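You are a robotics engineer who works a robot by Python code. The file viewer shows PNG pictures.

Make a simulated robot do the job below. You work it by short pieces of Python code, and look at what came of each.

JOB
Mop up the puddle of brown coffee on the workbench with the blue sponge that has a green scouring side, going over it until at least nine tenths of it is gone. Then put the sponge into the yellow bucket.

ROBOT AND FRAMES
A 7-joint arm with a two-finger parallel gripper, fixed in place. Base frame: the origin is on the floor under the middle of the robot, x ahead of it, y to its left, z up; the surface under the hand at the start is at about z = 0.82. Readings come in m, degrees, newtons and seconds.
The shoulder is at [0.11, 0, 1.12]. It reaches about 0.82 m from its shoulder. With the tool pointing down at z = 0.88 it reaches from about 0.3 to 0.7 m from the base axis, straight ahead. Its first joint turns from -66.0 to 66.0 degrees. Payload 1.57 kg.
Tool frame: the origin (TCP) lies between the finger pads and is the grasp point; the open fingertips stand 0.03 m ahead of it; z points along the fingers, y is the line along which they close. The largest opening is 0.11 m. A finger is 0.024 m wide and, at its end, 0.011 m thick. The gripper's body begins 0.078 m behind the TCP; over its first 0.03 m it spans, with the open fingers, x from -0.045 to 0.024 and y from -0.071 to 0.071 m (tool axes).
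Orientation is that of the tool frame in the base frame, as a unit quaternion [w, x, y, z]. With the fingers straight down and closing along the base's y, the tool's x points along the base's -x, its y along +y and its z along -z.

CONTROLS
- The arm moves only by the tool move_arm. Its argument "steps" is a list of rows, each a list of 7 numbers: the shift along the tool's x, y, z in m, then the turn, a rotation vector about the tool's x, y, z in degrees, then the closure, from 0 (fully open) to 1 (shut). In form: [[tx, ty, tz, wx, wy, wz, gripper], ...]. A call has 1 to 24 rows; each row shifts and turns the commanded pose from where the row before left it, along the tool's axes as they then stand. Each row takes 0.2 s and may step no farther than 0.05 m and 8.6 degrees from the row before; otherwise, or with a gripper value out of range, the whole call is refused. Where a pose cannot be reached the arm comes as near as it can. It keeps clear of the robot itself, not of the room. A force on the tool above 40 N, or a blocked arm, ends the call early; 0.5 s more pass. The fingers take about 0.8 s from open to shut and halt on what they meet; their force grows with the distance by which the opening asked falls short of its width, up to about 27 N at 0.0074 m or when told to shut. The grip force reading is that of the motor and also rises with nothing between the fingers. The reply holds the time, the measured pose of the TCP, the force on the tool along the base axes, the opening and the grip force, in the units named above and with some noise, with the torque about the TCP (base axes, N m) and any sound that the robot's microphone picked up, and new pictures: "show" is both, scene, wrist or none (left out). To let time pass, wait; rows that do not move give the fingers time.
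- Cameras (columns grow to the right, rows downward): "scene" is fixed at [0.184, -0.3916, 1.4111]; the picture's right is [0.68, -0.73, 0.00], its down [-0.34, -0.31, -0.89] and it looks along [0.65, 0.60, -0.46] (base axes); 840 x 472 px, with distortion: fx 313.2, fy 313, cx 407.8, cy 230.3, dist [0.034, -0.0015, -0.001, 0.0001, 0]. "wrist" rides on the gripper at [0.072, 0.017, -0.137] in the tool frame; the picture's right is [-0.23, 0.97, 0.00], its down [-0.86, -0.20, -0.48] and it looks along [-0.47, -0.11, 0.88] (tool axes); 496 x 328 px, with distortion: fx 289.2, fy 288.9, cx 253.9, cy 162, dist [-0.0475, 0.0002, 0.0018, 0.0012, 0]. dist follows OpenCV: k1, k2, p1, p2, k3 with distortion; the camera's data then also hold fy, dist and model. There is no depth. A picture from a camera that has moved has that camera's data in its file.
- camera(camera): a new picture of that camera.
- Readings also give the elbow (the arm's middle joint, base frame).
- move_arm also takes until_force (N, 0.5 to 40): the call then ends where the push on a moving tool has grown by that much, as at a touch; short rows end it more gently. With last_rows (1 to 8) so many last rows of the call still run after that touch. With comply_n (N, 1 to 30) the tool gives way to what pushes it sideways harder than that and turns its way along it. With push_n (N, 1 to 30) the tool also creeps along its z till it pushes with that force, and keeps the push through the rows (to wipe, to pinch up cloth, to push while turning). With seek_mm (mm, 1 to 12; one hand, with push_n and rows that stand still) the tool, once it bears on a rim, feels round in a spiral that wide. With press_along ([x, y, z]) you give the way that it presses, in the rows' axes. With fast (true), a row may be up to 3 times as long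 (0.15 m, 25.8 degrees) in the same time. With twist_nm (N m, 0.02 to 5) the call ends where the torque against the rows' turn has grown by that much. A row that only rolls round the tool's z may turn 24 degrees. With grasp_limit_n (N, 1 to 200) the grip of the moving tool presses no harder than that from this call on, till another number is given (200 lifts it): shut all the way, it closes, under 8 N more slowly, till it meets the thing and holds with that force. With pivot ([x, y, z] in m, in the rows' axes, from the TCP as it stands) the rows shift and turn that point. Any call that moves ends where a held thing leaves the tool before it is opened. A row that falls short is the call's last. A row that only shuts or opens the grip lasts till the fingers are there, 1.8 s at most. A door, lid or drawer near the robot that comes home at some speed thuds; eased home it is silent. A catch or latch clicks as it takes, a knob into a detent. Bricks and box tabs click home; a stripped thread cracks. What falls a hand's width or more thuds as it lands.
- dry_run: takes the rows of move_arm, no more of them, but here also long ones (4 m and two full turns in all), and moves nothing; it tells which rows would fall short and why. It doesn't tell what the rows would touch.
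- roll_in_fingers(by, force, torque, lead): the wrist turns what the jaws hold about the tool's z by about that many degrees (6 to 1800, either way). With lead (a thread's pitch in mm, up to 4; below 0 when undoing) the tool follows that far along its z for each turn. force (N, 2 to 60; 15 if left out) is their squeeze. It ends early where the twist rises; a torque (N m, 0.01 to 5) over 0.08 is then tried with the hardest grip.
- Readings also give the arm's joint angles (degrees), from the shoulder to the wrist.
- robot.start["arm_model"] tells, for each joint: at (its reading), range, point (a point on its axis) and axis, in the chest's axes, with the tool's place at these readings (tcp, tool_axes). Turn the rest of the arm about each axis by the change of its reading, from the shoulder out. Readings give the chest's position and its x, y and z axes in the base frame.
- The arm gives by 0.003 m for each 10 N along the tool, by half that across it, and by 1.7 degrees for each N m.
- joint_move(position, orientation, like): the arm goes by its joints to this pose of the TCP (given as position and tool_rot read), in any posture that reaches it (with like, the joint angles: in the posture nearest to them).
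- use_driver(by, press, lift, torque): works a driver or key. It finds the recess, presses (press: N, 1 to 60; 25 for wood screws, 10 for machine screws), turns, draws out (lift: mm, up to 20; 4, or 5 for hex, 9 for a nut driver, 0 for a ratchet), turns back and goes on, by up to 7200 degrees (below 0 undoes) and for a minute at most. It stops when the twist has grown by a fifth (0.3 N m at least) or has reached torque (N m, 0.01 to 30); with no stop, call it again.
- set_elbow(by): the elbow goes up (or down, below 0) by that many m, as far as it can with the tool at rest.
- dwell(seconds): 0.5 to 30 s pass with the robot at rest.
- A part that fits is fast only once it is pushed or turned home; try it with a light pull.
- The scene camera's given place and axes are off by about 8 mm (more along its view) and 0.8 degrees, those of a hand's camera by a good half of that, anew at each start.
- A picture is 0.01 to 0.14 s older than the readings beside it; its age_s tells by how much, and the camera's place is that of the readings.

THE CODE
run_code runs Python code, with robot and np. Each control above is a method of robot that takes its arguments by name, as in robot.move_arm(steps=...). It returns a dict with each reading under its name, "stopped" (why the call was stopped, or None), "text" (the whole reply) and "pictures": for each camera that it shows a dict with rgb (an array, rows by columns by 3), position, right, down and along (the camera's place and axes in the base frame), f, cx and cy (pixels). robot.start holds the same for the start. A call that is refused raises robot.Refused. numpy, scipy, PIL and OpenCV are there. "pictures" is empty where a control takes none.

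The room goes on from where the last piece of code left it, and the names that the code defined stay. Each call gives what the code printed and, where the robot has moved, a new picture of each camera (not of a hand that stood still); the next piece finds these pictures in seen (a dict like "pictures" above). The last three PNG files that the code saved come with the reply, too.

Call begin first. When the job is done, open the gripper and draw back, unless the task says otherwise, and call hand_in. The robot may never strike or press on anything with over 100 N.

Request:
begin()

```text
The code runs in /workdir/runs/start0.
time_s: 0.0
position: [0.3418, 0.0235, 1.2771]
tool_rot: [0.0, 0.0, 1.0, 0.0]
wrist_force: [-0.8, -0.4, -0.9]
moment: [0.01, 0.01, 0.0]
grip_width: 0.1103
grip_force: 0.1
joint angles: [-13.8, -6.0, 3.0, 89.2, 0.3, 96.8, 16.8]
elbow: [0.0994, -0.0014, 1.4557]
chest position: [0.1098, 0.001, 1.1196]
chest axes: [[1.0, 0.0, 0.0], [0.0, 1.0, 0.0], [0.0, 0.0, 1.0]]
at 0 s; pictures: scene, wrist
```

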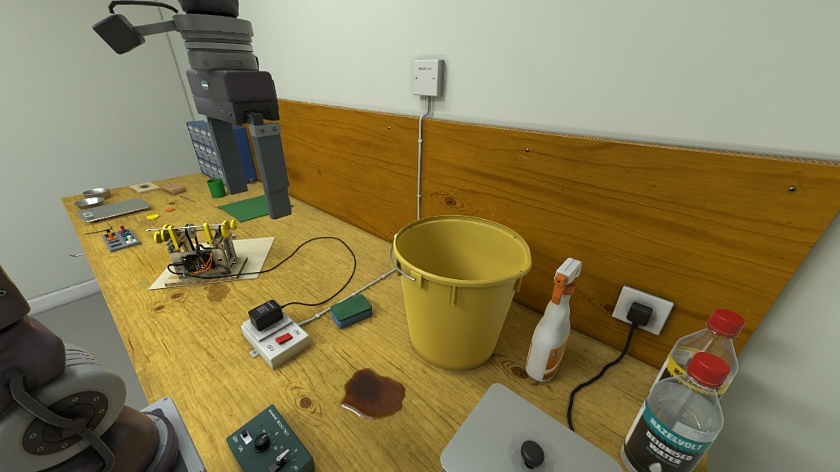

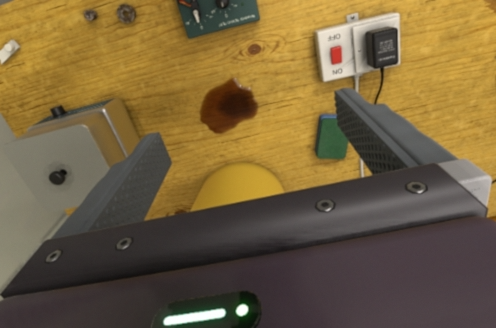

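```python
import cv2, numpy as np
from PIL import Image
s=robot.start
print(s.keys())
for k,v in s.items():
    if k!='pictures': print(k,v)
for c,p in s['pictures'].items():
    print(c,{k:v for k,v in p.items() if k!='rgb'})
def save(name,rgb,box=None,sc=2):
    im=Image.fromarray(rgb)
    if box: im=im.crop(box)
    im=im.resize((int(im.width*sc),int(im.height*sc)),Image.BICUBIC); im.save(name)
save('a.png',s['pictures']['scene']['rgb'],(200,190,620,472),3)
save('b.png',s['pictures']['wrist']['rgb'],None,3)
```

```text
dict_keys(['stopped', 'text', 'time_s', 'position', 'tool_rot', 'wrist_force', 'moment', 'grip_width', 'grip_force', 'joint angles', 'elbow', 'chest position', 'chest axes', 'pictures', 'arm_model'])
stopped None
text time_s: 0.0
position: [0.3418, 0.0235, 1.2771]
tool_rot: [0.0, 0.0, 1.0, 0.0]
wrist_force: [-0.8, -0.4, -0.9]
moment: [0.01, 0.01, 0.0]
grip_width: 0.1103
grip_force: 0.1
joint angles: [-13.8, -6.0, 3.0, 89.2, 0.3, 96.8, 16.8]
elbow: [0.0994, -0.0014, 1.4557]
chest position: [0.1098, 0.001, 1.1196]
chest axes: [[1.0, 0.0, 0.0], [0.0, 1.0, 0.0], [0.0, 0.0, 1.0]]
time_s 0.0
position [0.3418, 0.0235, 1.2771]
tool_rot [0.0, 0.0, 1.0, 0.0]
wrist_force [-0.8, -0.4, -0.9]
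moment [0.01, 0.01, 0.0]
grip_width 0.1103
grip_force 0.1
joint angles [-13.8, -6.0, 3.0, 89.2, 0.3, 96.8, 16.8]
elbow [0.0994, -0.0014, 1.4557]
chest position [0.1098, 0.001, 1.1196]
chest axes [[1.0, 0.0, 0.0], [0.0, 1.0, 0.0], [0.0, 0.0, 1.0]]
arm_model {'at': [-13.78, -6.05, 2.98, 89.23, 0.32, 96.81, 16.78], 'range': [[-64.0, 64.0], [-84.0, 118.0], [-147.0, 147.0], [2.0, 147.0], [-164.0, 164.0], [-115.0, 115.0], [-172.0, 172.0]], 'point': [[0.0, 0.0, -0.114], [0.0, 0.0, 0.0], [-0.0103, -0.0025, 0.1004], [-0.0088, -0.0007, 0.3374], [0.0622, 0.0208, 0.3733], [0.2331, 0.0239, 0.393], [0.2331, 0.0239, 0.329]], 'axis': [[0.0, 0.0, -1.0], [-0.2381, 0.9712, 0.0], [-0.1024, -0.0251, 0.9944], [-0.288, 0.9576, -0.0055], [0.9507, 0.2866, 0.1186], [-0.2886, 0.9574, 0.0], [0.0, 0.0, -1.0]], 'slides': [False, False, False, False, False, False, False], 'tcp': [0.2331, 0.0239, 0.156], 'tool_axes': [[-1.0, 0.0, 0.0], [0.0, 1.0, 0.0], [0.0, 0.0, -1.0]]}
scene {'position': array([ 0.184 , -0.3916,  1.4111]), 'right': array([ 0.6791, -0.734 ,  0.    ]), 'down': array([-0.3367, -0.3115, -0.8886]), 'along': array([ 0.6522,  0.6035, -0.4587]), 'f': 313.2, 'cx': 407.8, 'cy': 230.3, 'fy': 313.0, 'dist': array([ 0.034 , -0.0015, -0.001 ,  0.0001,  0.    ]), 'model': 'radial', 'age_s': 0.027}
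wrist {'position': array([0.2725, 0.0404, 1.414 ]), 'right': array([0.2266, 0.9739, 0.0018]), 'down': array([ 0.8551, -0.1998,  0.4783]), 'along': array([ 0.4662, -0.1068, -0.8782]), 'f': 289.2, 'cx': 253.9, 'cy': 162.0, 'fy': 288.9, 'dist': array([-0.0475,  0.0002,  0.0018,  0.0012,  0.    ]), 'model': 'radial', 'age_s': 0.031}
at 0 s; pictures: a.png, b.png
```

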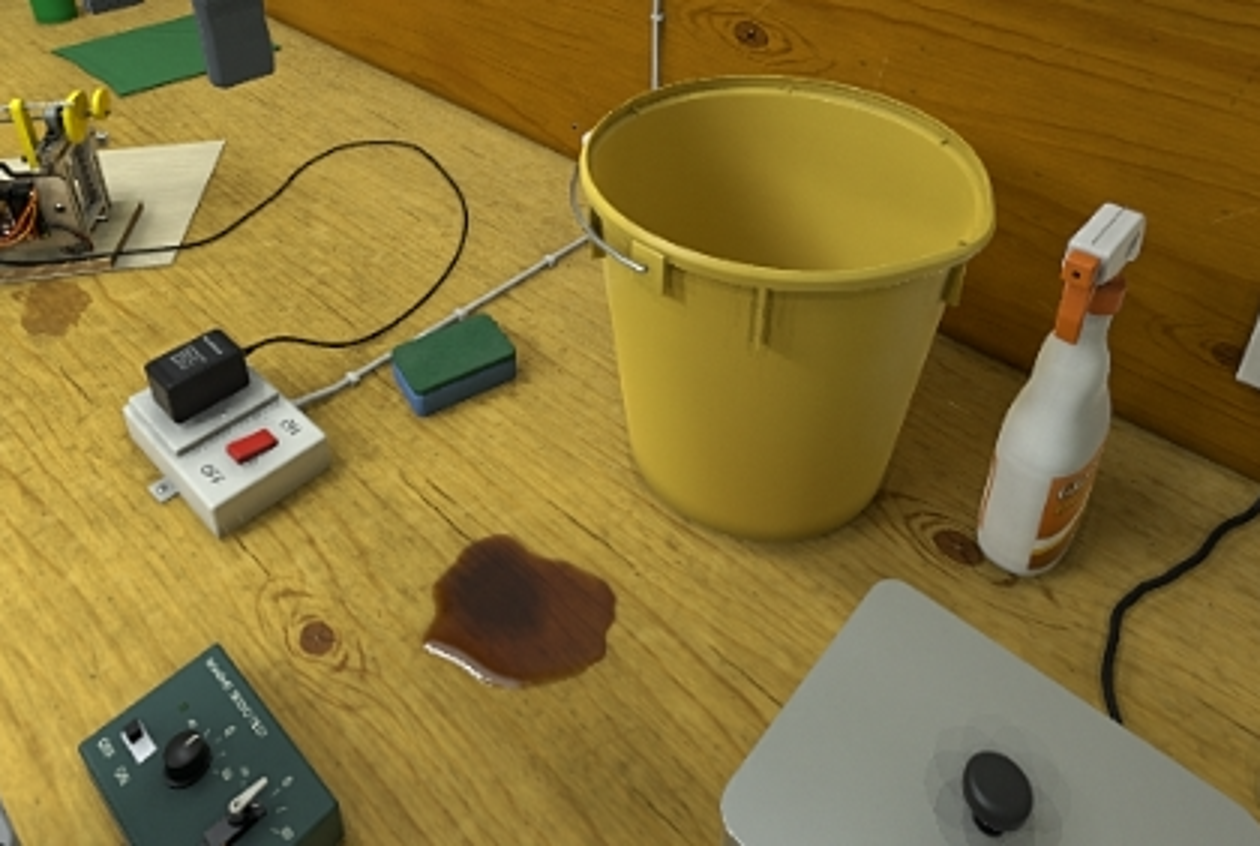

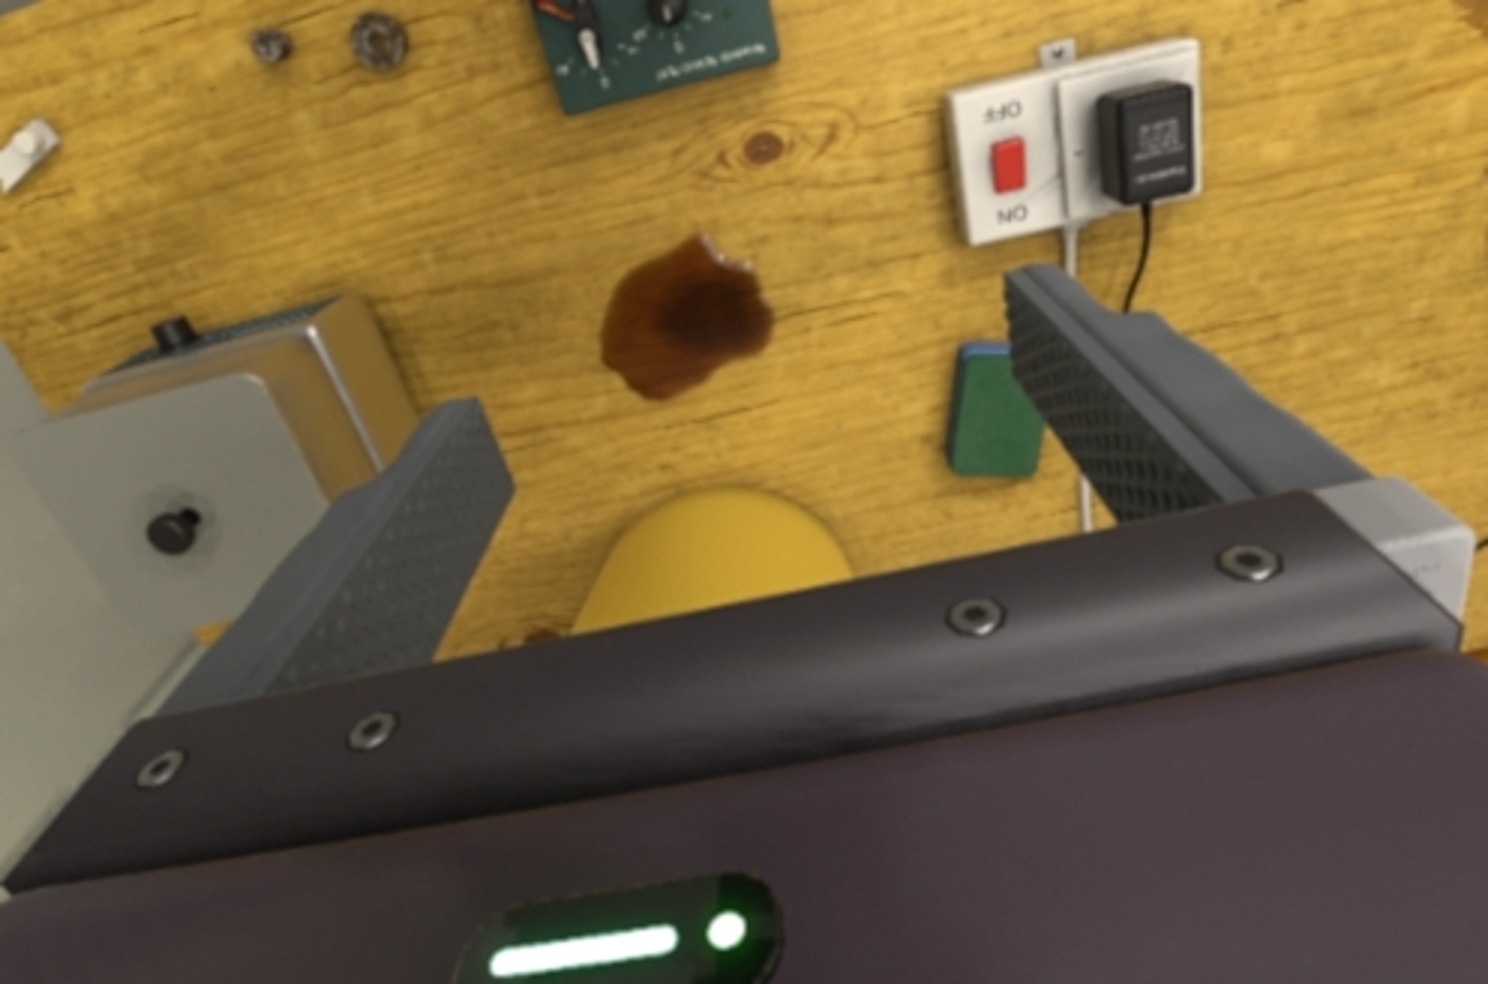

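```python
from scipy.spatial.transform import Rotation as Rot
def KD(p):
    return np.array([[p['f'],0,p['cx']],[0,p.get('fy',p['f']),p['cy']],[0,0,1.]]), np.array(p['dist'],float)
def ray(p,u,v):
    K,D=KD(p); x,y=cv2.undistortPoints(np.array([[[u,v]]],float),K,D)[0,0]
    d=x*np.array(p['right'])+y*np.array(p['down'])+np.array(p['along']); return d/np.linalg.norm(d)
def onz(p,u,v,z=0.82):
    d=ray(p,u,v);o=np.array(p['position']);return o+d*(z-o[2])/d[2]
def proj(p,P):
    K,D=KD(p);P=np.atleast_2d(P)-p['position']
    C=np.stack([P@p['right'],P@p['down'],P@p['along']],1)
    return cv2.projectPoints(C.reshape(-1,1,3).astype(float),np.zeros(3),np.zeros(3),K,D)[0].reshape(-1,2)
def tri(obs):
    A=np.zeros((3,3));b=np.zeros(3)
    for p,u,v in obs:
        d=ray(p,u,v);M=np.eye(3)-np.outer(d,d);A+=M;b+=M@p['position']
    X=np.linalg.solve(A,b)
    return X,[np.round(proj(p,X)[0]-[u,v],1) for p,u,v in obs]
np.set_printoptions(precision=4,suppress=True)
S0=s['pictures']['scene'];W0=s['pictures']['wrist']
def sa(x,y): return (200+x/3-.33,190+y/3-.33)
def wb(x,y): return (x/3-.33,y/3-.33)
print('knot',tri([(S0,*sa(317,637)),(W0,*wb(763,148))]))
print('knot2',tri([(S0,*sa(957,547)),(W0,*wb(543,637))]))
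print('red',tri([(S0,*sa(252,444)),(W0,*wb(1009,165))]))
print('knob',tri([(S0,*sa(999,788)),(W0,*wb(170,531))]))
print('sponge c',tri([(S0,*sa(421,394)),(W0,*wb(962,358))]))
print('sponge c',tri([(S0,*sa(516,349)),(W0,*wb(951,475))]))
for n,(x,y) in dict(a=(421,394),b=(516,349),c=(485,314),d=(391,352)).items(): print(n,onz(S0,*sa(x,y),0.85))
for x,y in [(702,236),(750,268),(773,320),(720,365),(660,400),(603,360),(610,295)]: print('pud',onz(W0,*wb(x,y)))
for x,y in [(423,645),(435,585),(495,535),(570,565),(615,605),(600,660),(500,688)]: print('pudS',onz(S0,*sa(x,y)))
for z in (1.04,1.06,1.08,1.1):
  pts=np.array([onz(S0,*sa(x,y),z) for x,y in [(583,165),(620,108),(700,80),(780,76),(880,100),(960,150),(995,210),(950,262),(830,285),(700,265),(620,225)]])
  A=np.c_[2*pts[:,:2],np.ones(len(pts))];c=np.linalg.lstsq(A,(pts[:,:2]**2).sum(1),rcond=None)[0];print(z,c[:2],np.sqrt(c[2]+c[0]**2+c[1]**2))
pts=np.array([onz(S0,*sa(x,y)) for x,y in [(640,480),(690,522),(770,541),(840,525),(880,485)]]);print(pts)
A=np.c_[2*pts[:,:2],np.ones(len(pts))];c=np.linalg.lstsq(A,(pts[:,:2]**2).sum(1),rcond=None)[0];print(c[:2],np.sqrt(c[2]+c[0]**2+c[1]**2))
```

```text
knot (array([0.3413, 0.0255, 0.8268]), [array([ 1. , -0.6]), array([-0. , -1.1])])
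knot2 (array([ 0.6887, -0.2498,  0.8228]), [array([-0.6,  0.7]), array([0. , 0.7])])
red (array([0.3787, 0.1684, 0.8686]), [array([ 0.8, -0.4]), array([ 0. , -1.1])])
knob (array([ 0.4462, -0.3529,  0.9947]), [array([-0.8,  1.1]), array([0. , 0.9])])
sponge c (array([0.4999, 0.1267, 0.8593]), [array([ 0.2, -0.2]), array([ 0. , -0.4])])
sponge c (array([0.5858, 0.1076, 0.8628]), [array([ 0.1, -0.1]), array([-0. , -0.2])])
a [0.5044 0.1354 0.85  ]
b [0.5946 0.1191 0.85  ]
c [0.6072 0.1768 0.85  ]
d [0.5176 0.1971 0.85  ]
pud [ 0.3899 -0.028   0.82  ]
pud [ 0.4186 -0.0015  0.82  ]
pud [0.4583 0.0057 0.82  ]
pud [ 0.4825 -0.0391  0.82  ]
pud [ 0.499  -0.0892  0.82  ]
pud [ 0.4593 -0.1207  0.82  ]
pud [ 0.4146 -0.1011  0.82  ]
pudS [ 0.3848 -0.0257  0.82  ]
pudS [0.4166 0.0038 0.82  ]
pudS [0.4713 0.0044 0.82  ]
pudS [ 0.4913 -0.0543  0.82  ]
pudS [ 0.4907 -0.099   0.82  ]
pudS [ 0.4561 -0.1182  0.82  ]
pudS [ 0.4007 -0.0845  0.82  ]
1.04 [ 0.7454 -0.0401] 0.15889871973792166
1.06 [ 0.7152 -0.0591] 0.15033505928317084
1.08 [ 0.6849 -0.078 ] 0.14177139882841783
1.1 [ 0.6546 -0.097 ] 0.13320773837366706
[[ 0.5815 -0.0405  0.82  ]
 [ 0.5778 -0.0941  0.82  ]
 [ 0.6049 -0.1474  0.82  ]
 [ 0.652  -0.1775  0.82  ]
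 [ 0.7057 -0.1807  0.82  ]]
[ 0.6849 -0.0739] 0.10881213858972592
at 0 s; pictures: none, as the robot has not moved
```

```python
last=s
def q2R(q): return Rot.from_quat([q[1],q[2],q[3],q[0]])
def Rdown(yaw=0,lean=0):
    # yaw about base z; lean>0: fingers point outward (+x)
    return Rot.from_euler('z',yaw,degrees=True)*Rot.from_euler('y',-lean,degrees=True)*q2R([0,0,1,0])
def rows_to(p0,R0,p1,R1,g,step=0.03,ast=6):
    p0=np.array(p0,float);p1=np.array(p1,float)
    rv=(R0.inv()*R1).as_rotvec()
    n=max(1,int(np.ceil(np.linalg.norm(p1-p0)/step)),int(np.ceil(np.degrees(np.linalg.norm(rv))/ast)))
    out=[];R=R0
    for i in range(n):
        t=R.inv().apply((p1-p0)/n);out.append([*map(float,t),*map(float,np.degrees(rv/n)),float(g)]);R=R*Rot.from_rotvec(rv/n)
    return out
def brief(r):
    print('t',r['time_s'],'pos',r['position'],'rot',r['tool_rot'],'F',r['wrist_force'],'M',r['moment'],'w',r['grip_width'],'gf',r['grip_force'],'stop',r['stopped'])
def mv(rows,**k):
    global last
    last=robot.move_arm(steps=rows,**k);brief(last);return last
def goto(p,R=None,g=0,step=0.03,ast=6,**k):
    R0=q2R(last['tool_rot'])
    if R is None:R=R0
    rows=rows_to(last['position'],R0,p,R,g,step,ast)
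    for i in range(0,len(rows),24):
        r=mv(rows[i:i+24],**k)
        if r['stopped']:break
    return r
r=goto([0.50,0.16,1.2],Rdown(-12))
r=goto([0.52,0.16,1.02],Rdown(-12),show='both')
print(r['text'])
W1=r['pictures']['wrist'];S1=r['pictures']['scene']
save('b.png',W1['rgb'],None,3)
```

```text
t 2.1 pos [0.5016, 0.1603, 1.1994] rot [-0.003, 0.105, 0.994, 0.0] F [0.2, 1.1, -0.7] M [0.03, -0.02, -0.01] w 0.1103 gf 0.0 stop None
t 4.1 pos [0.5196, 0.1592, 1.0185] rot [0.002, 0.104, 0.995, 0.001] F [-0.2, 0.0, 0.4] M [0.03, -0.06, 0.02] w 0.1103 gf 0.1 stop None
time_s: 4.1
position: [0.5196, 0.1592, 1.0185]
tool_rot: [0.002, 0.104, 0.995, 0.001]
wrist_force: [-0.2, 0.0, 0.4]
moment: [0.03, -0.06, 0.02]
grip_width: 0.1103
grip_force: 0.1
joint angles: [-23.9, 36.2, 5.6, 89.5, -4.1, 54.2, 42.8]
elbow: [0.3123, 0.0931, 1.3762]
joints allow a turn about the tool's z of: [170.0, -260.0]
chest position: [0.1098, 0.001, 1.1196]
chest axes: [[1.0, 0.0, 0.0], [0.0, 1.0, 0.0], [0.0, 0.0, 1.0]]
at 4 s; pictures: scene, wrist, b.png
```

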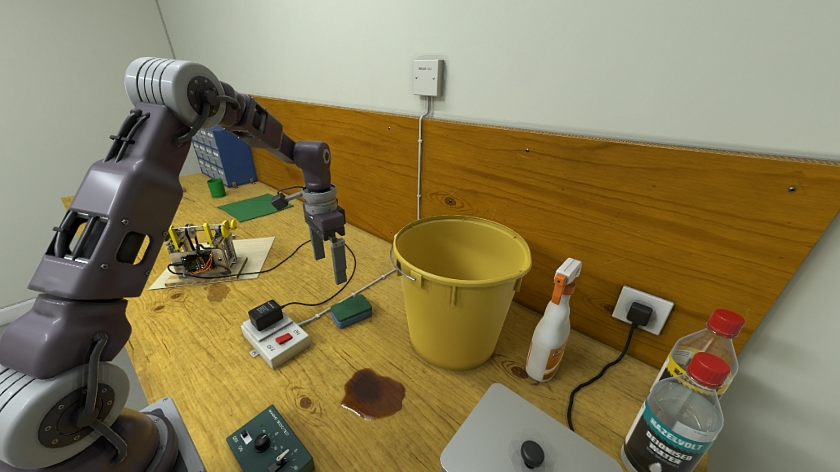

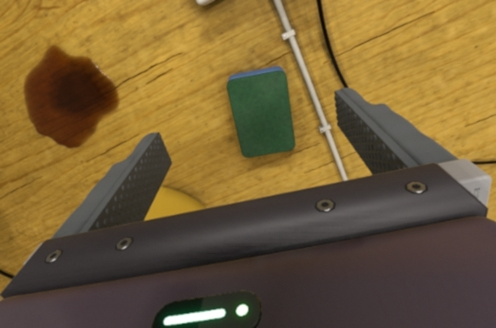

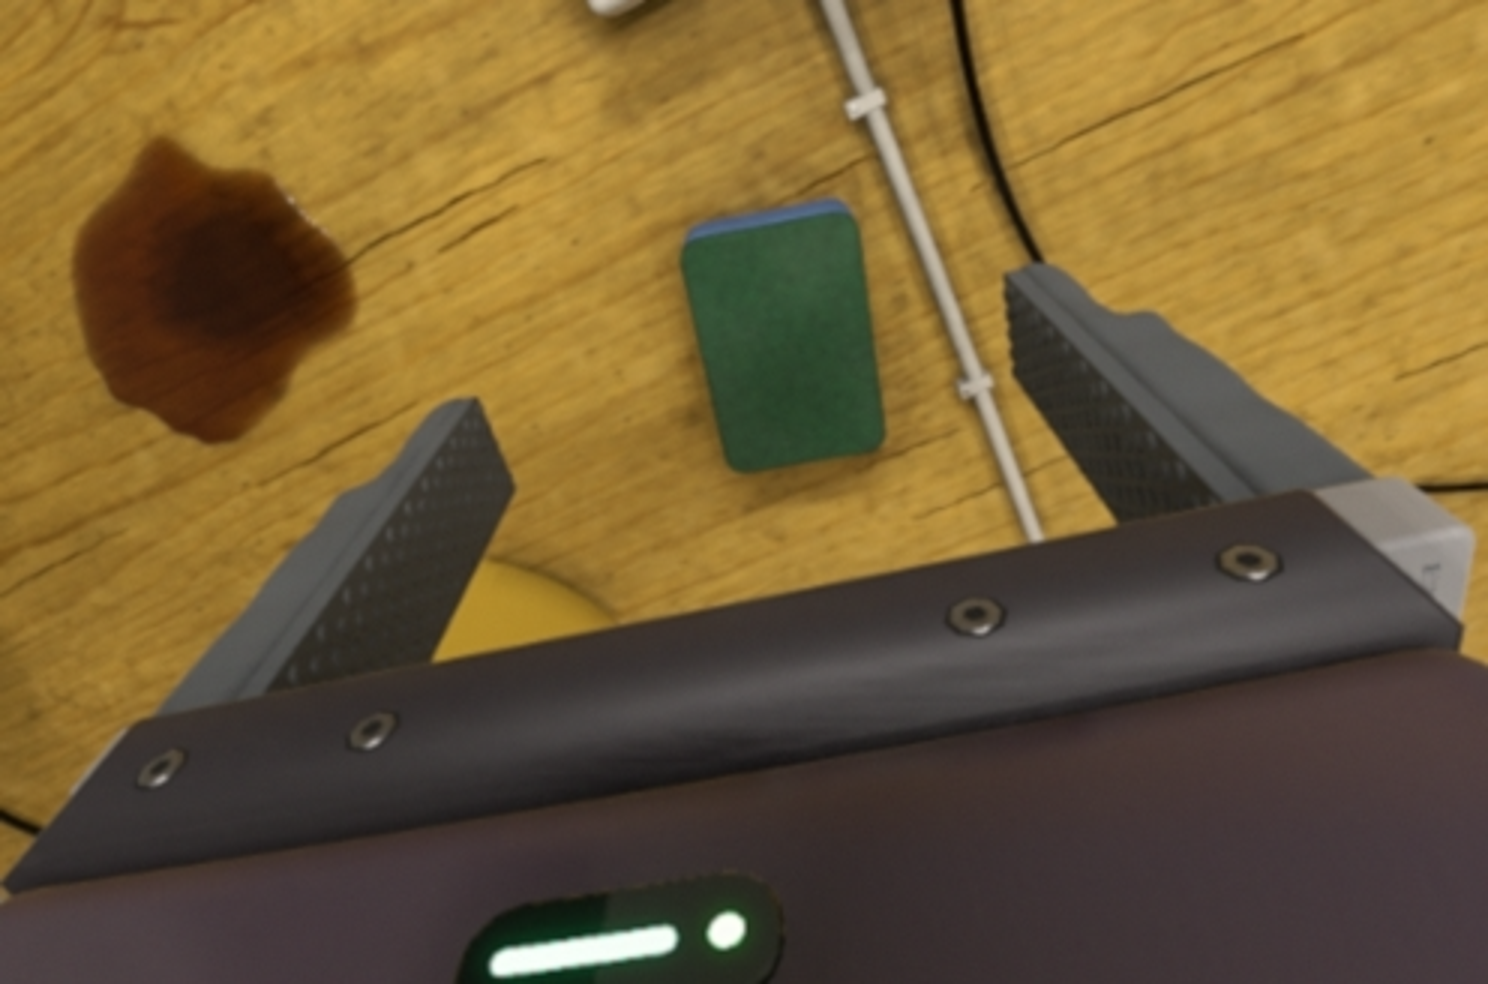

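```python
print('c1',tri([(W1,*wb(684,248)),(W0,*wb(961,357)),(S0,*sa(419,396))]))
print('c2',tri([(W1,*wb(731,472)),(W0,*wb(950,476)),(S0,*sa(519,349))]))
print('c3',tri([(W1,*wb(886,449)),(W0,*wb(1036,477)),(S0,*sa(487,312))]))
print('c4',tri([(W1,*wb(855,208)),(S0,*sa(388,351))]))
print('clip',tri([(W1,*wb(866,104)),(S0,*sa(353,378))]))
print('clip',tri([(W1,*wb(975,386)),(S0,*sa(462,314))]))
for z in (0.85,0.856):
  C=np.array([onz(W1,*wb(x,y),z) for x,y in [(680,244),(730,475),(888,449),(856,208)]]);print(C,C.mean(0),np.linalg.norm(C-np.roll(C,1,0),axis=1))
  d=C[1]+C[2]-C[0]-C[3];print(np.degrees(np.arctan2(d[1],d[0])))
R=q2R(last['tool_rot']);P=np.array(last['position'])
for t in [(0.012,-0.055,0.03),(-0.012,-0.055,0.03),(0.012,0.055,0.03),(-0.012,0.055,0.03)]:
    print(t,(proj(W1,P+R.apply(t))+.33)*3,proj(S1,P+R.apply(t)))
save('a.png',S1['rgb'],(260,180,440,350),6)
pud=np.array([onz(W1,*wb(x,y),0.822) for x,y in [(160,135),(205,167),(265,172),(330,240),(357,295),(300,360),(270,410),(220,444),(160,420),(110,395),(72,270),(90,215)]]);print(pud)
```

```text
c1 (array([0.5044, 0.1326, 0.849 ]), [array([-3.2, -0.9]), array([ 2.4, -0.4]), array([1.3, 0.2])])
c2 (array([0.5914, 0.1105, 0.8553]), [array([-1.4,  1.1]), array([ 1.3, -0.2]), array([0.1, 0.5])])
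c3 (array([0.6058, 0.1703, 0.8566]), [array([-1. , -0.2]), array([ 0.7, -0.1]), array([0.3, 0. ])])
c4 (array([0.5163, 0.1954, 0.8543]), [array([-0.1, -2.1]), array([ 0.7, -0.4])])
clip (array([0.4897, 0.213 , 0.8304]), [array([-0. , -2.7]), array([ 1. , -0.4])])
clip (array([0.6075, 0.2125, 0.8309]), [array([-0.1, -0.7]), array([ 0.2, -0.2])])
[[0.5046 0.1348 0.85  ]
 [0.5943 0.1104 0.85  ]
 [0.6102 0.1716 0.85  ]
 [0.5193 0.1951 0.85  ]] [0.5571 0.153  0.85  ] [0.0621 0.0929 0.0632 0.0939]
-14.880045240143968
[[0.5036 0.1359 0.856 ]
 [0.5915 0.1119 0.856 ]
 [0.6071 0.1719 0.856 ]
 [0.518  0.195  0.856 ]] [0.5551 0.1537 0.856 ] [0.0609 0.0911 0.062  0.092 ]
-14.880045240143993
(0.012, -0.055, 0.03) [[495.7839 416.9932]] [[338.5179 281.785 ]]
(-0.012, -0.055, 0.03) [[535.0826 512.5566]] [[348.3856 278.0368]]
(0.012, 0.055, 0.03) [[1020.081   301.1322]] [[319.9512 259.8492]]
(-0.012, 0.055, 0.03) [[1030.6848  409.9546]] [[329.1326 256.8262]]
[[ 0.3897 -0.0249  0.822 ]
 [ 0.4063 -0.0173  0.822 ]
 [ 0.4181  0.0023  0.822 ]
 [ 0.4495  0.0087  0.822 ]
 [ 0.4718  0.0049  0.822 ]
 [ 0.4836 -0.0336  0.822 ]
 [ 0.4958 -0.0601  0.822 ]
 [ 0.4988 -0.0911  0.822 ]
 [ 0.4782 -0.1075  0.822 ]
 [ 0.4596 -0.1192  0.822 ]
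 [ 0.4121 -0.0936  0.822 ]
 [ 0.3993 -0.0708  0.822 ]]
at 4 s; pictures: a.png
```

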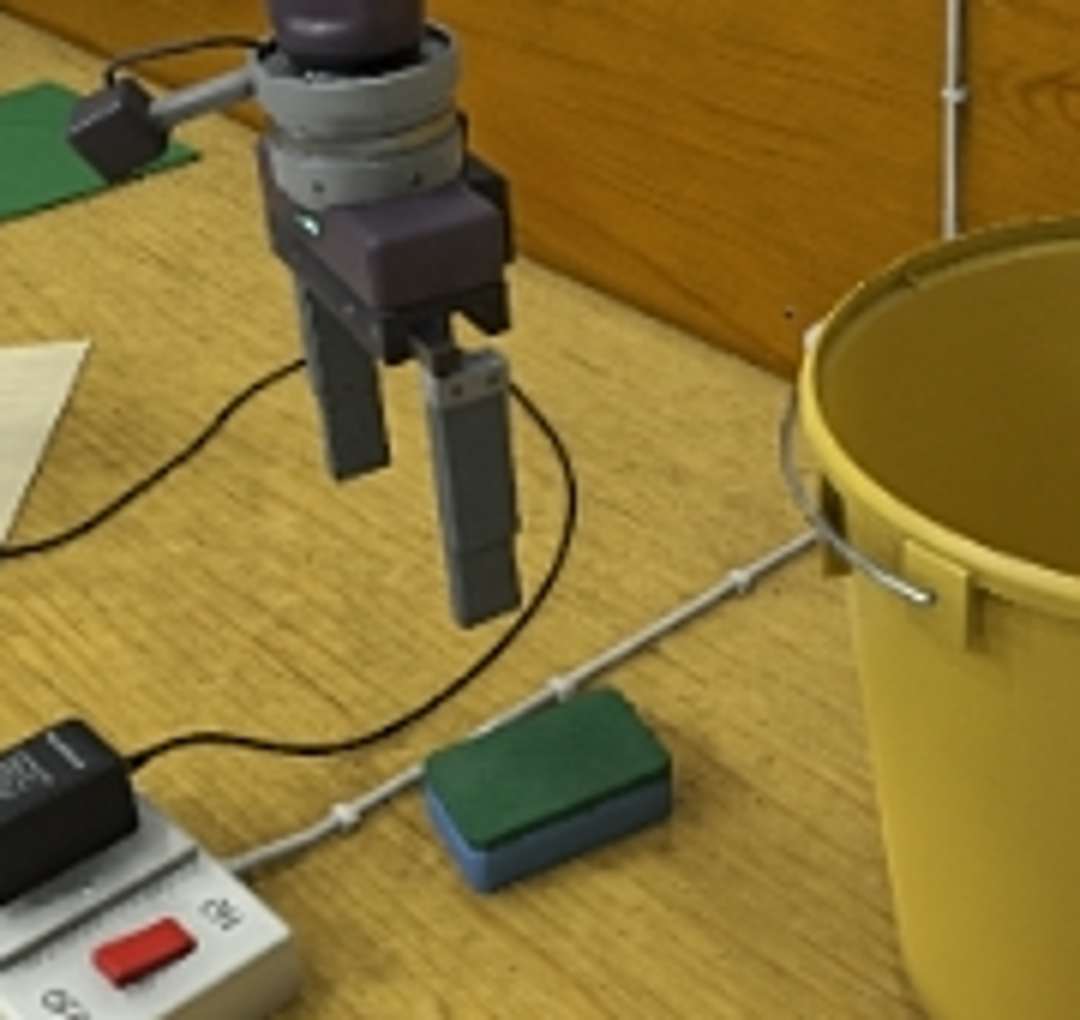

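```python
views=[(W0,s),(W1,last)]
for p,yaw in [([0.46,0.12,1.02],-40),([0.44,0.14,1.04],20),([0.50,0.16,0.98],-15),([0.555,0.155,0.93],-15)]:
    goto(p,Rdown(yaw))
    r=mv([[0]*7]*2,show='both');views.append((r['pictures']['wrist'],r))
sift=cv2.SIFT_create(3000,contrastThreshold=0.01)
mask=np.zeros((328,496),np.uint8)
cv2.fillPoly(mask,[np.array([(0,0),(495,0),(495,150),(440,150),(385,95),(345,80),(328,85),(330,125),(360,168),(155,205),(178,163),(162,125),(140,128),(40,230),(0,280)])],255)
feats=[]
for W,r in views:
    g=cv2.cvtColor(cv2.resize(W['rgb'],None,fx=2,fy=2,interpolation=cv2.INTER_CUBIC),cv2.COLOR_RGB2GRAY)
    k,d=sift.detectAndCompute(g,cv2.resize(mask,None,fx=2,fy=2));feats.append((np.array([q.pt for q in k])/2-0.25,d))
M=[]
for i in range(len(views)):
  for j in range(i+1,len(views)):
    ms=cv2.BFMatcher().knnMatch(feats[i][1],feats[j][1],k=2);n=0
    for a,b in ms:
        if a.distance<0.75*b.distance:
            u=feats[i][0][a.queryIdx];v=feats[j][0][a.trainIdx]
            if np.linalg.norm(onz(views[i][0],*u)-onz(views[j][0],*v))<0.015: M.append((i,j,u,v));n+=1
    print(i,j,n)
save('b.png',views[-1][0]['rgb'],None,3)
```

```text
t 5.4 pos [0.4616, 0.1216, 1.0209] rot [0.003, 0.341, 0.94, -0.001] F [0.1, -0.3, -0.2] M [0.0, 0.02, -0.01] w 0.1103 gf 0.0 stop None
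t 5.9 pos [0.462, 0.1217, 1.0209] rot [0.002, 0.34, 0.94, -0.002] F [-0.5, 0.3, 0.2] M [0.01, 0.05, 0.01] w 0.1103 gf 0.0 stop None
t 8.3 pos [0.4399, 0.1401, 1.0408] rot [0.0, -0.175, 0.985, 0.003] F [0.6, 0.0, -0.2] M [0.0, -0.02, -0.03] w 0.1103 gf 0.2 stop None
t 8.8 pos [0.44, 0.1401, 1.0406] rot [0.001, -0.173, 0.985, 0.003] F [-0.5, 0.5, 0.6] M [0.0, -0.02, -0.04] w 0.1103 gf 0.1 stop None
t 10.5 pos [0.4995, 0.1591, 0.9801] rot [-0.002, 0.132, 0.991, -0.004] F [0.2, 0.5, 0.0] M [0.0, 0.0, -0.01] w 0.1103 gf 0.1 stop None
t 10.9 pos [0.4994, 0.159, 0.9803] rot [-0.001, 0.131, 0.991, -0.003] F [-0.1, -0.4, -0.2] M [0.01, 0.02, -0.04] w 0.1103 gf 0.0 stop None
t 12.0 pos [0.5543, 0.1559, 0.9294] rot [-0.002, 0.13, 0.991, 0.002] F [0.2, -0.2, 0.0] M [-0.01, -0.02, 0.01] w 0.1103 gf 0.1 stop None
t 12.5 pos [0.5542, 0.1559, 0.9293] rot [0.0, 0.131, 0.991, 0.002] F [-0.1, -0.4, -0.8] M [0.0, 0.0, -0.03] w 0.1103 gf 0.0 stop None
0 1 105
0 2 260
0 3 206
0 4 91
0 5 30
1 2 368
1 3 320
1 4 796
1 5 380
2 3 277
2 4 444
2 5 230
3 4 285
3 5 140
4 5 314
at 13 s; pictures: scene, wrist, b.png
```

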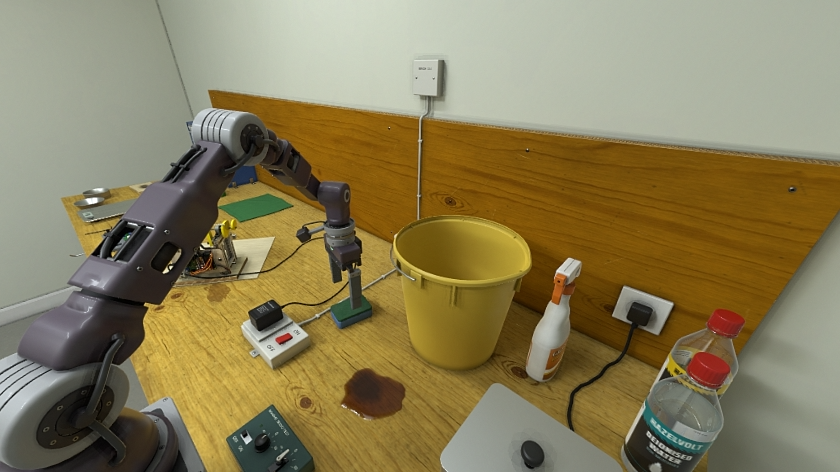

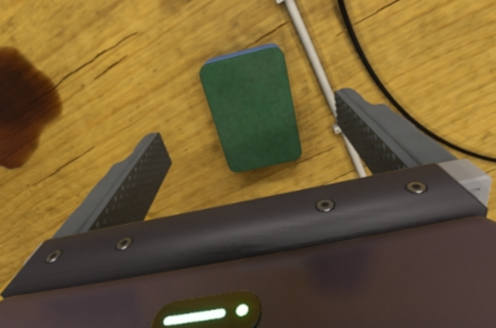

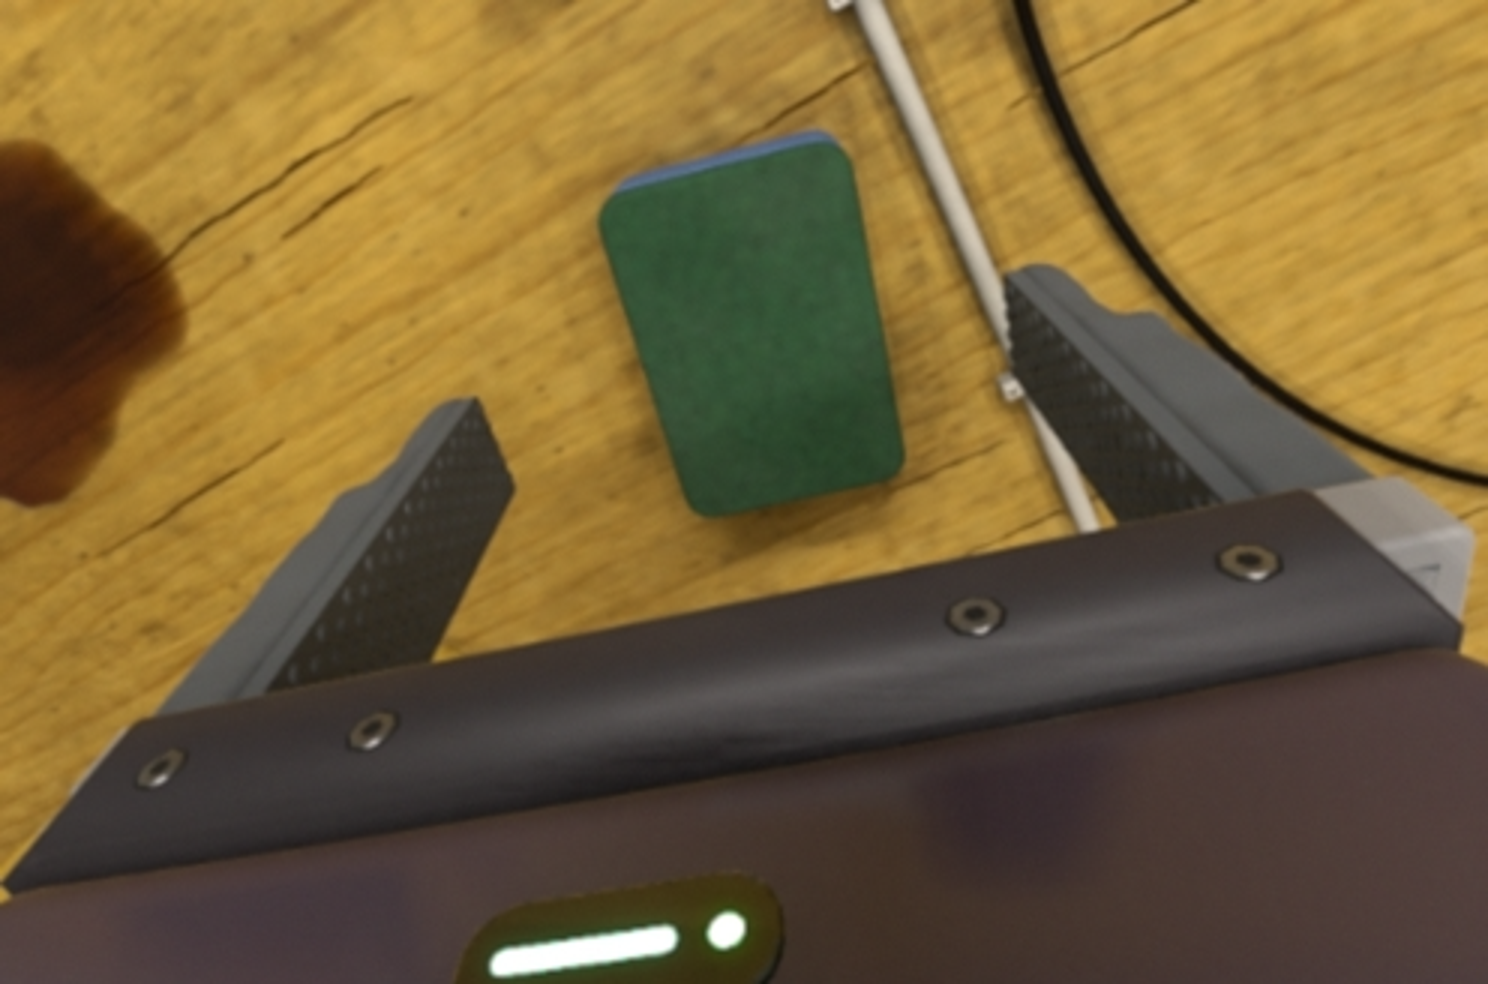

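```python
from scipy.optimize import least_squares
def corr(W,x):
    B=np.stack([W['right'],W['down'],W['along']],1)
    B2=B@Rot.from_rotvec(x[3:6]).as_matrix()
    q=dict(W);q['position']=W['position']+B@x[:3];q['right'],q['down'],q['along']=B2.T;return q
def onzs(p,uv,z):
    K,D=KD(p);xy=cv2.undistortPoints(np.array(uv,float).reshape(-1,1,2),K,D).reshape(-1,2)
    d=xy[:,:1]*p['right']+xy[:,1:]*p['down']+p['along'];return p['position']+d*((z-p['position'][2])/d[:,2:])
G={}
for i,j,u,v in M:G.setdefault((i,j),[]).append((*u,*v))
G={k:np.array(v) for k,v in G.items()}
tips=[(0.012,-0.055,0.03),(-0.012,-0.055,0.03),(0.012,0.055,0.03),(-0.012,0.055,0.03)]
tobs=np.array([wb(476,398),wb(515,487),wb(1005,273),wb(1013,372)])
def res(x,wt=3):
    V=[corr(W,x) for W,r in views];o=[]
    for (i,j),a in G.items():
        o.append(((onzs(V[i],a[:,:2],x[6])-onzs(V[j],a[:,2:],x[6]))[:,:2]*1000).ravel()*min(1,(100/len(a))**.5))
    for k in range(len(V)):
        r=views[k][1];o.append(wt*(proj(V[k],np.array(r['position'])+q2R(r['tool_rot']).apply(tips))-tobs).ravel())
    o.append(x[:3]/0.004*3);o.append(x[3:6]/0.01*3)
    return np.concatenate(o)
for wt in (0,2):
    f=least_squares(res,np.r_[np.zeros(6),0.82],loss='soft_l1',args=(wt,),x_scale=0.01);X=f.x;print(wt,X,np.median(abs(f.fun)))
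    V=[corr(W,X) for W,r in views]
    r=views[-1][1];print(proj(V[-1],np.array(r['position'])+q2R(r['tool_rot']).apply(tips))-tobs)
    C=[]
    for a,b,c in zip([(680,244),(730,475),(888,449),(856,208)],[(594,202),(697,523),(909,474),(847,135)],[(961,357),(950,476),(1036,477),None]):
        t=tri([(V[1],*wb(*a)),(V[5],*wb(*b))]+([(V[0],*wb(*c))] if c else []));print(t);C.append(t[0])
    print(np.mean(C,0))
```

```text
0 [ 0.0057  0.0092 -0.0004  0.001  -0.0007  0.0152  0.8219] 0.3935591814041249
[[-2.9287 -9.2597]
 [-1.9524 -6.2432]
 [-5.3855 -9.9812]
 [-3.3834 -5.6385]]
(array([0.5171, 0.1349, 0.8436]), [array([-0.3,  1.5]), array([-0.1,  0.9]), array([ 0.5, -1. ])])
(array([0.6061, 0.1118, 0.8515]), [array([0.8, 0.8]), array([-1. , -0.6]), array([-0. , -0.2])])
(array([0.6206, 0.1734, 0.8551]), [array([0.4, 0.3]), array([-0.5, -0. ]), array([ 0. , -0.2])])
(array([0.5355, 0.1989, 0.8284]), [array([ 0.4, -0.1]), array([-0.6,  0.2])])
[0.5698 0.1548 0.8447]
2 [0.005  0.0056 0.0055 0.0006 0.0003 0.0149 0.8153] 0.3914091421051662
[[-5.4301 -4.8387]
 [-3.8692 -1.0323]
 [-1.7535 -6.6875]
 [ 0.1355 -1.282 ]]
(array([0.5167, 0.1348, 0.8375]), [array([-0.3,  1.4]), array([-0.1,  0.9]), array([ 0.5, -1. ])])
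(array([0.6055, 0.1118, 0.8454]), [array([0.8, 0.8]), array([-1. , -0.5]), array([-0. , -0.2])])
(array([0.6197, 0.1733, 0.8493]), [array([0.4, 0.3]), array([-0.4,  0.1]), array([ 0. , -0.2])])
(array([0.5349, 0.1987, 0.8228]), [array([ 0.4, -0.1]), array([-0.5,  0.2])])
[0.5692 0.1547 0.8388]
at 13 s; pictures: none, as the robot has not moved
```

```python
goto([0.53,0.13,0.95],Rdown(-15),g=0.5)
goto([0.485,0.07,0.92],Rdown(-15),g=0.7)
goto([0.485,0.07,0.868],Rdown(-15),g=0.7,step=0.02)
r=mv([[0,0,0.002,0,0,0,0.7]]*16,until_force=2.5,show='both')
print(r['text'])
r=robot.dwell(seconds=0.6);brief(r);last=r
goto([0.485,0.07,0.93],Rdown(-15),g=0.7)
```

```text
t 13.5 pos [0.5291, 0.1278, 0.9512] rot [0.001, 0.132, 0.991, 0.001] F [-0.3, -0.9, -0.3] M [-0.01, 0.0, -0.02] w 0.0553 gf 0.2 stop None
t 14.6 pos [0.4857, 0.0712, 0.9191] rot [-0.001, 0.13, 0.992, 0.001] F [-0.1, -0.6, -0.3] M [0.03, 0.01, -0.02] w 0.033 gf 0.0 stop None
t 15.5 pos [0.4865, 0.0713, 0.8691] rot [-0.002, 0.131, 0.991, -0.001] F [-0.6, 0.0, 0.0] M [-0.01, 0.02, 0.01] w 0.033 gf 0.1 stop None
t 18.3 pos [0.4855, 0.07, 0.8501] rot [-0.001, 0.131, 0.991, -0.001] F [-1.0, 0.0, 1.0] M [0.02, -0.01, 0.03] w 0.033 gf 0.0 stop stopped in row 12: the force on the tool changed by as much as was asked; the commanded pose now lies on the row's line, as far along as the tool got
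time_s: 18.3
position: [0.4855, 0.07, 0.8501]
tool_rot: [-0.001, 0.131, 0.991, -0.001]
wrist_force: [-1.0, 0.0, 1.0]
moment: [0.02, -0.01, 0.03]
grip_width: 0.033
grip_force: 0.0
joint angles: [-17.2, 51.0, 0.4, 111.1, -0.8, 18.0, 33.2]
elbow: [0.3753, 0.081, 1.3131]
joints allow a turn about the tool's z of: [200.0, -270.0]
chest position: [0.1098, 0.001, 1.1196]
chest axes: [[1.0, 0.0, 0.0], [0.0, 1.0, 0.0], [0.0, 0.0, 1.0]]
stopped in row 12: the force on the tool changed by as much as was asked; the commanded pose now lies on the row's line, as far along as the tool got
t 18.9 pos [0.4859, 0.0697, 0.8489] rot [-0.002, 0.131, 0.991, 0.0] F [-1.7, 0.0, 0.1] M [0.02, -0.02, -0.04] w 0.033 gf 0.0 stop None
t 20.0 pos [0.4863, 0.0689, 0.9325] rot [0.003, 0.131, 0.991, -0.002] F [-0.1, -0.8, -0.6] M [0.0, 0.01, -0.03] w 0.033 gf 0.1 stop None
at 20 s; pictures: scene, wrist
```

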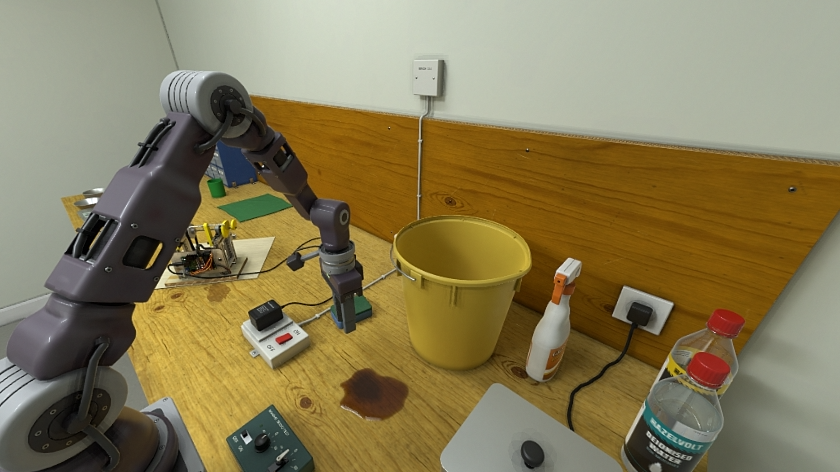

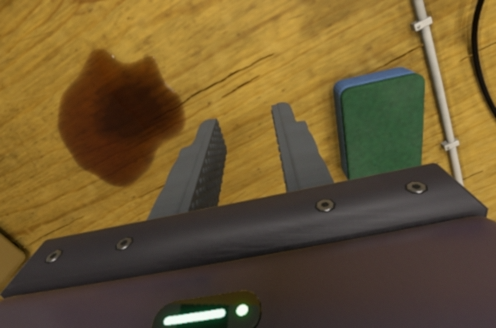

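```python
f=least_squares(lambda y:res(np.r_[y,0.8195],1),np.zeros(6),loss='soft_l1',x_scale=0.01);X=np.r_[f.x,0.8195];print(X)
V5=corr(views[5][0],X)
C=np.array([onz(V5,*wb(*b),0.85) for b in [(594,202),(697,523),(909,474),(847,135)]]);print(C,C.mean(0),np.linalg.norm(C-np.roll(C,1,0),axis=1))
d=C[1]+C[2]-C[0]-C[3];yaw=np.degrees(np.arctan2(d[1],d[0]));print(yaw)
c=C.mean(0)
goto([c[0],c[1],0.93],Rdown(yaw),g=0.22)
goto([c[0],c[1],0.892],Rdown(yaw),g=0.22,step=0.015)
r=mv([[0,0,0,0,0,0,0.22]],show='both')
save('b.png',r['pictures']['wrist']['rgb'],None,3)
save('a.png',r['pictures']['scene']['rgb'],(280,220,440,350),6)
```

```text
[ 0.0053  0.0073  0.0019 -0.0002  0.0003  0.0137  0.8195]
[[0.5156 0.1375 0.85  ]
 [0.6062 0.1128 0.85  ]
 [0.6216 0.1737 0.85  ]
 [0.5316 0.1984 0.85  ]] [0.5688 0.1556 0.85  ] [0.063  0.094  0.0629 0.0933]
-15.269615894182818
t 21.3 pos [0.5663, 0.1572, 0.928] rot [-0.003, 0.131, 0.991, 0.0] F [0.6, 0.2, 0.5] M [-0.01, 0.02, 0.02] w 0.0856 gf 0.1 stop None
t 22.6 pos [0.5698, 0.1553, 0.8926] rot [0.002, 0.134, 0.991, 0.0] F [-0.5, -0.5, 0.5] M [0.04, 0.04, -0.01] w 0.0856 gf 0.1 stop None
t 22.9 pos [0.5698, 0.1554, 0.8926] rot [0.001, 0.132, 0.991, 0.002] F [-0.8, -0.9, -0.3] M [0.01, 0.03, 0.02] w 0.0856 gf 0.1 stop None
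at 23 s; pictures: scene, wrist, b.png, a.png
```

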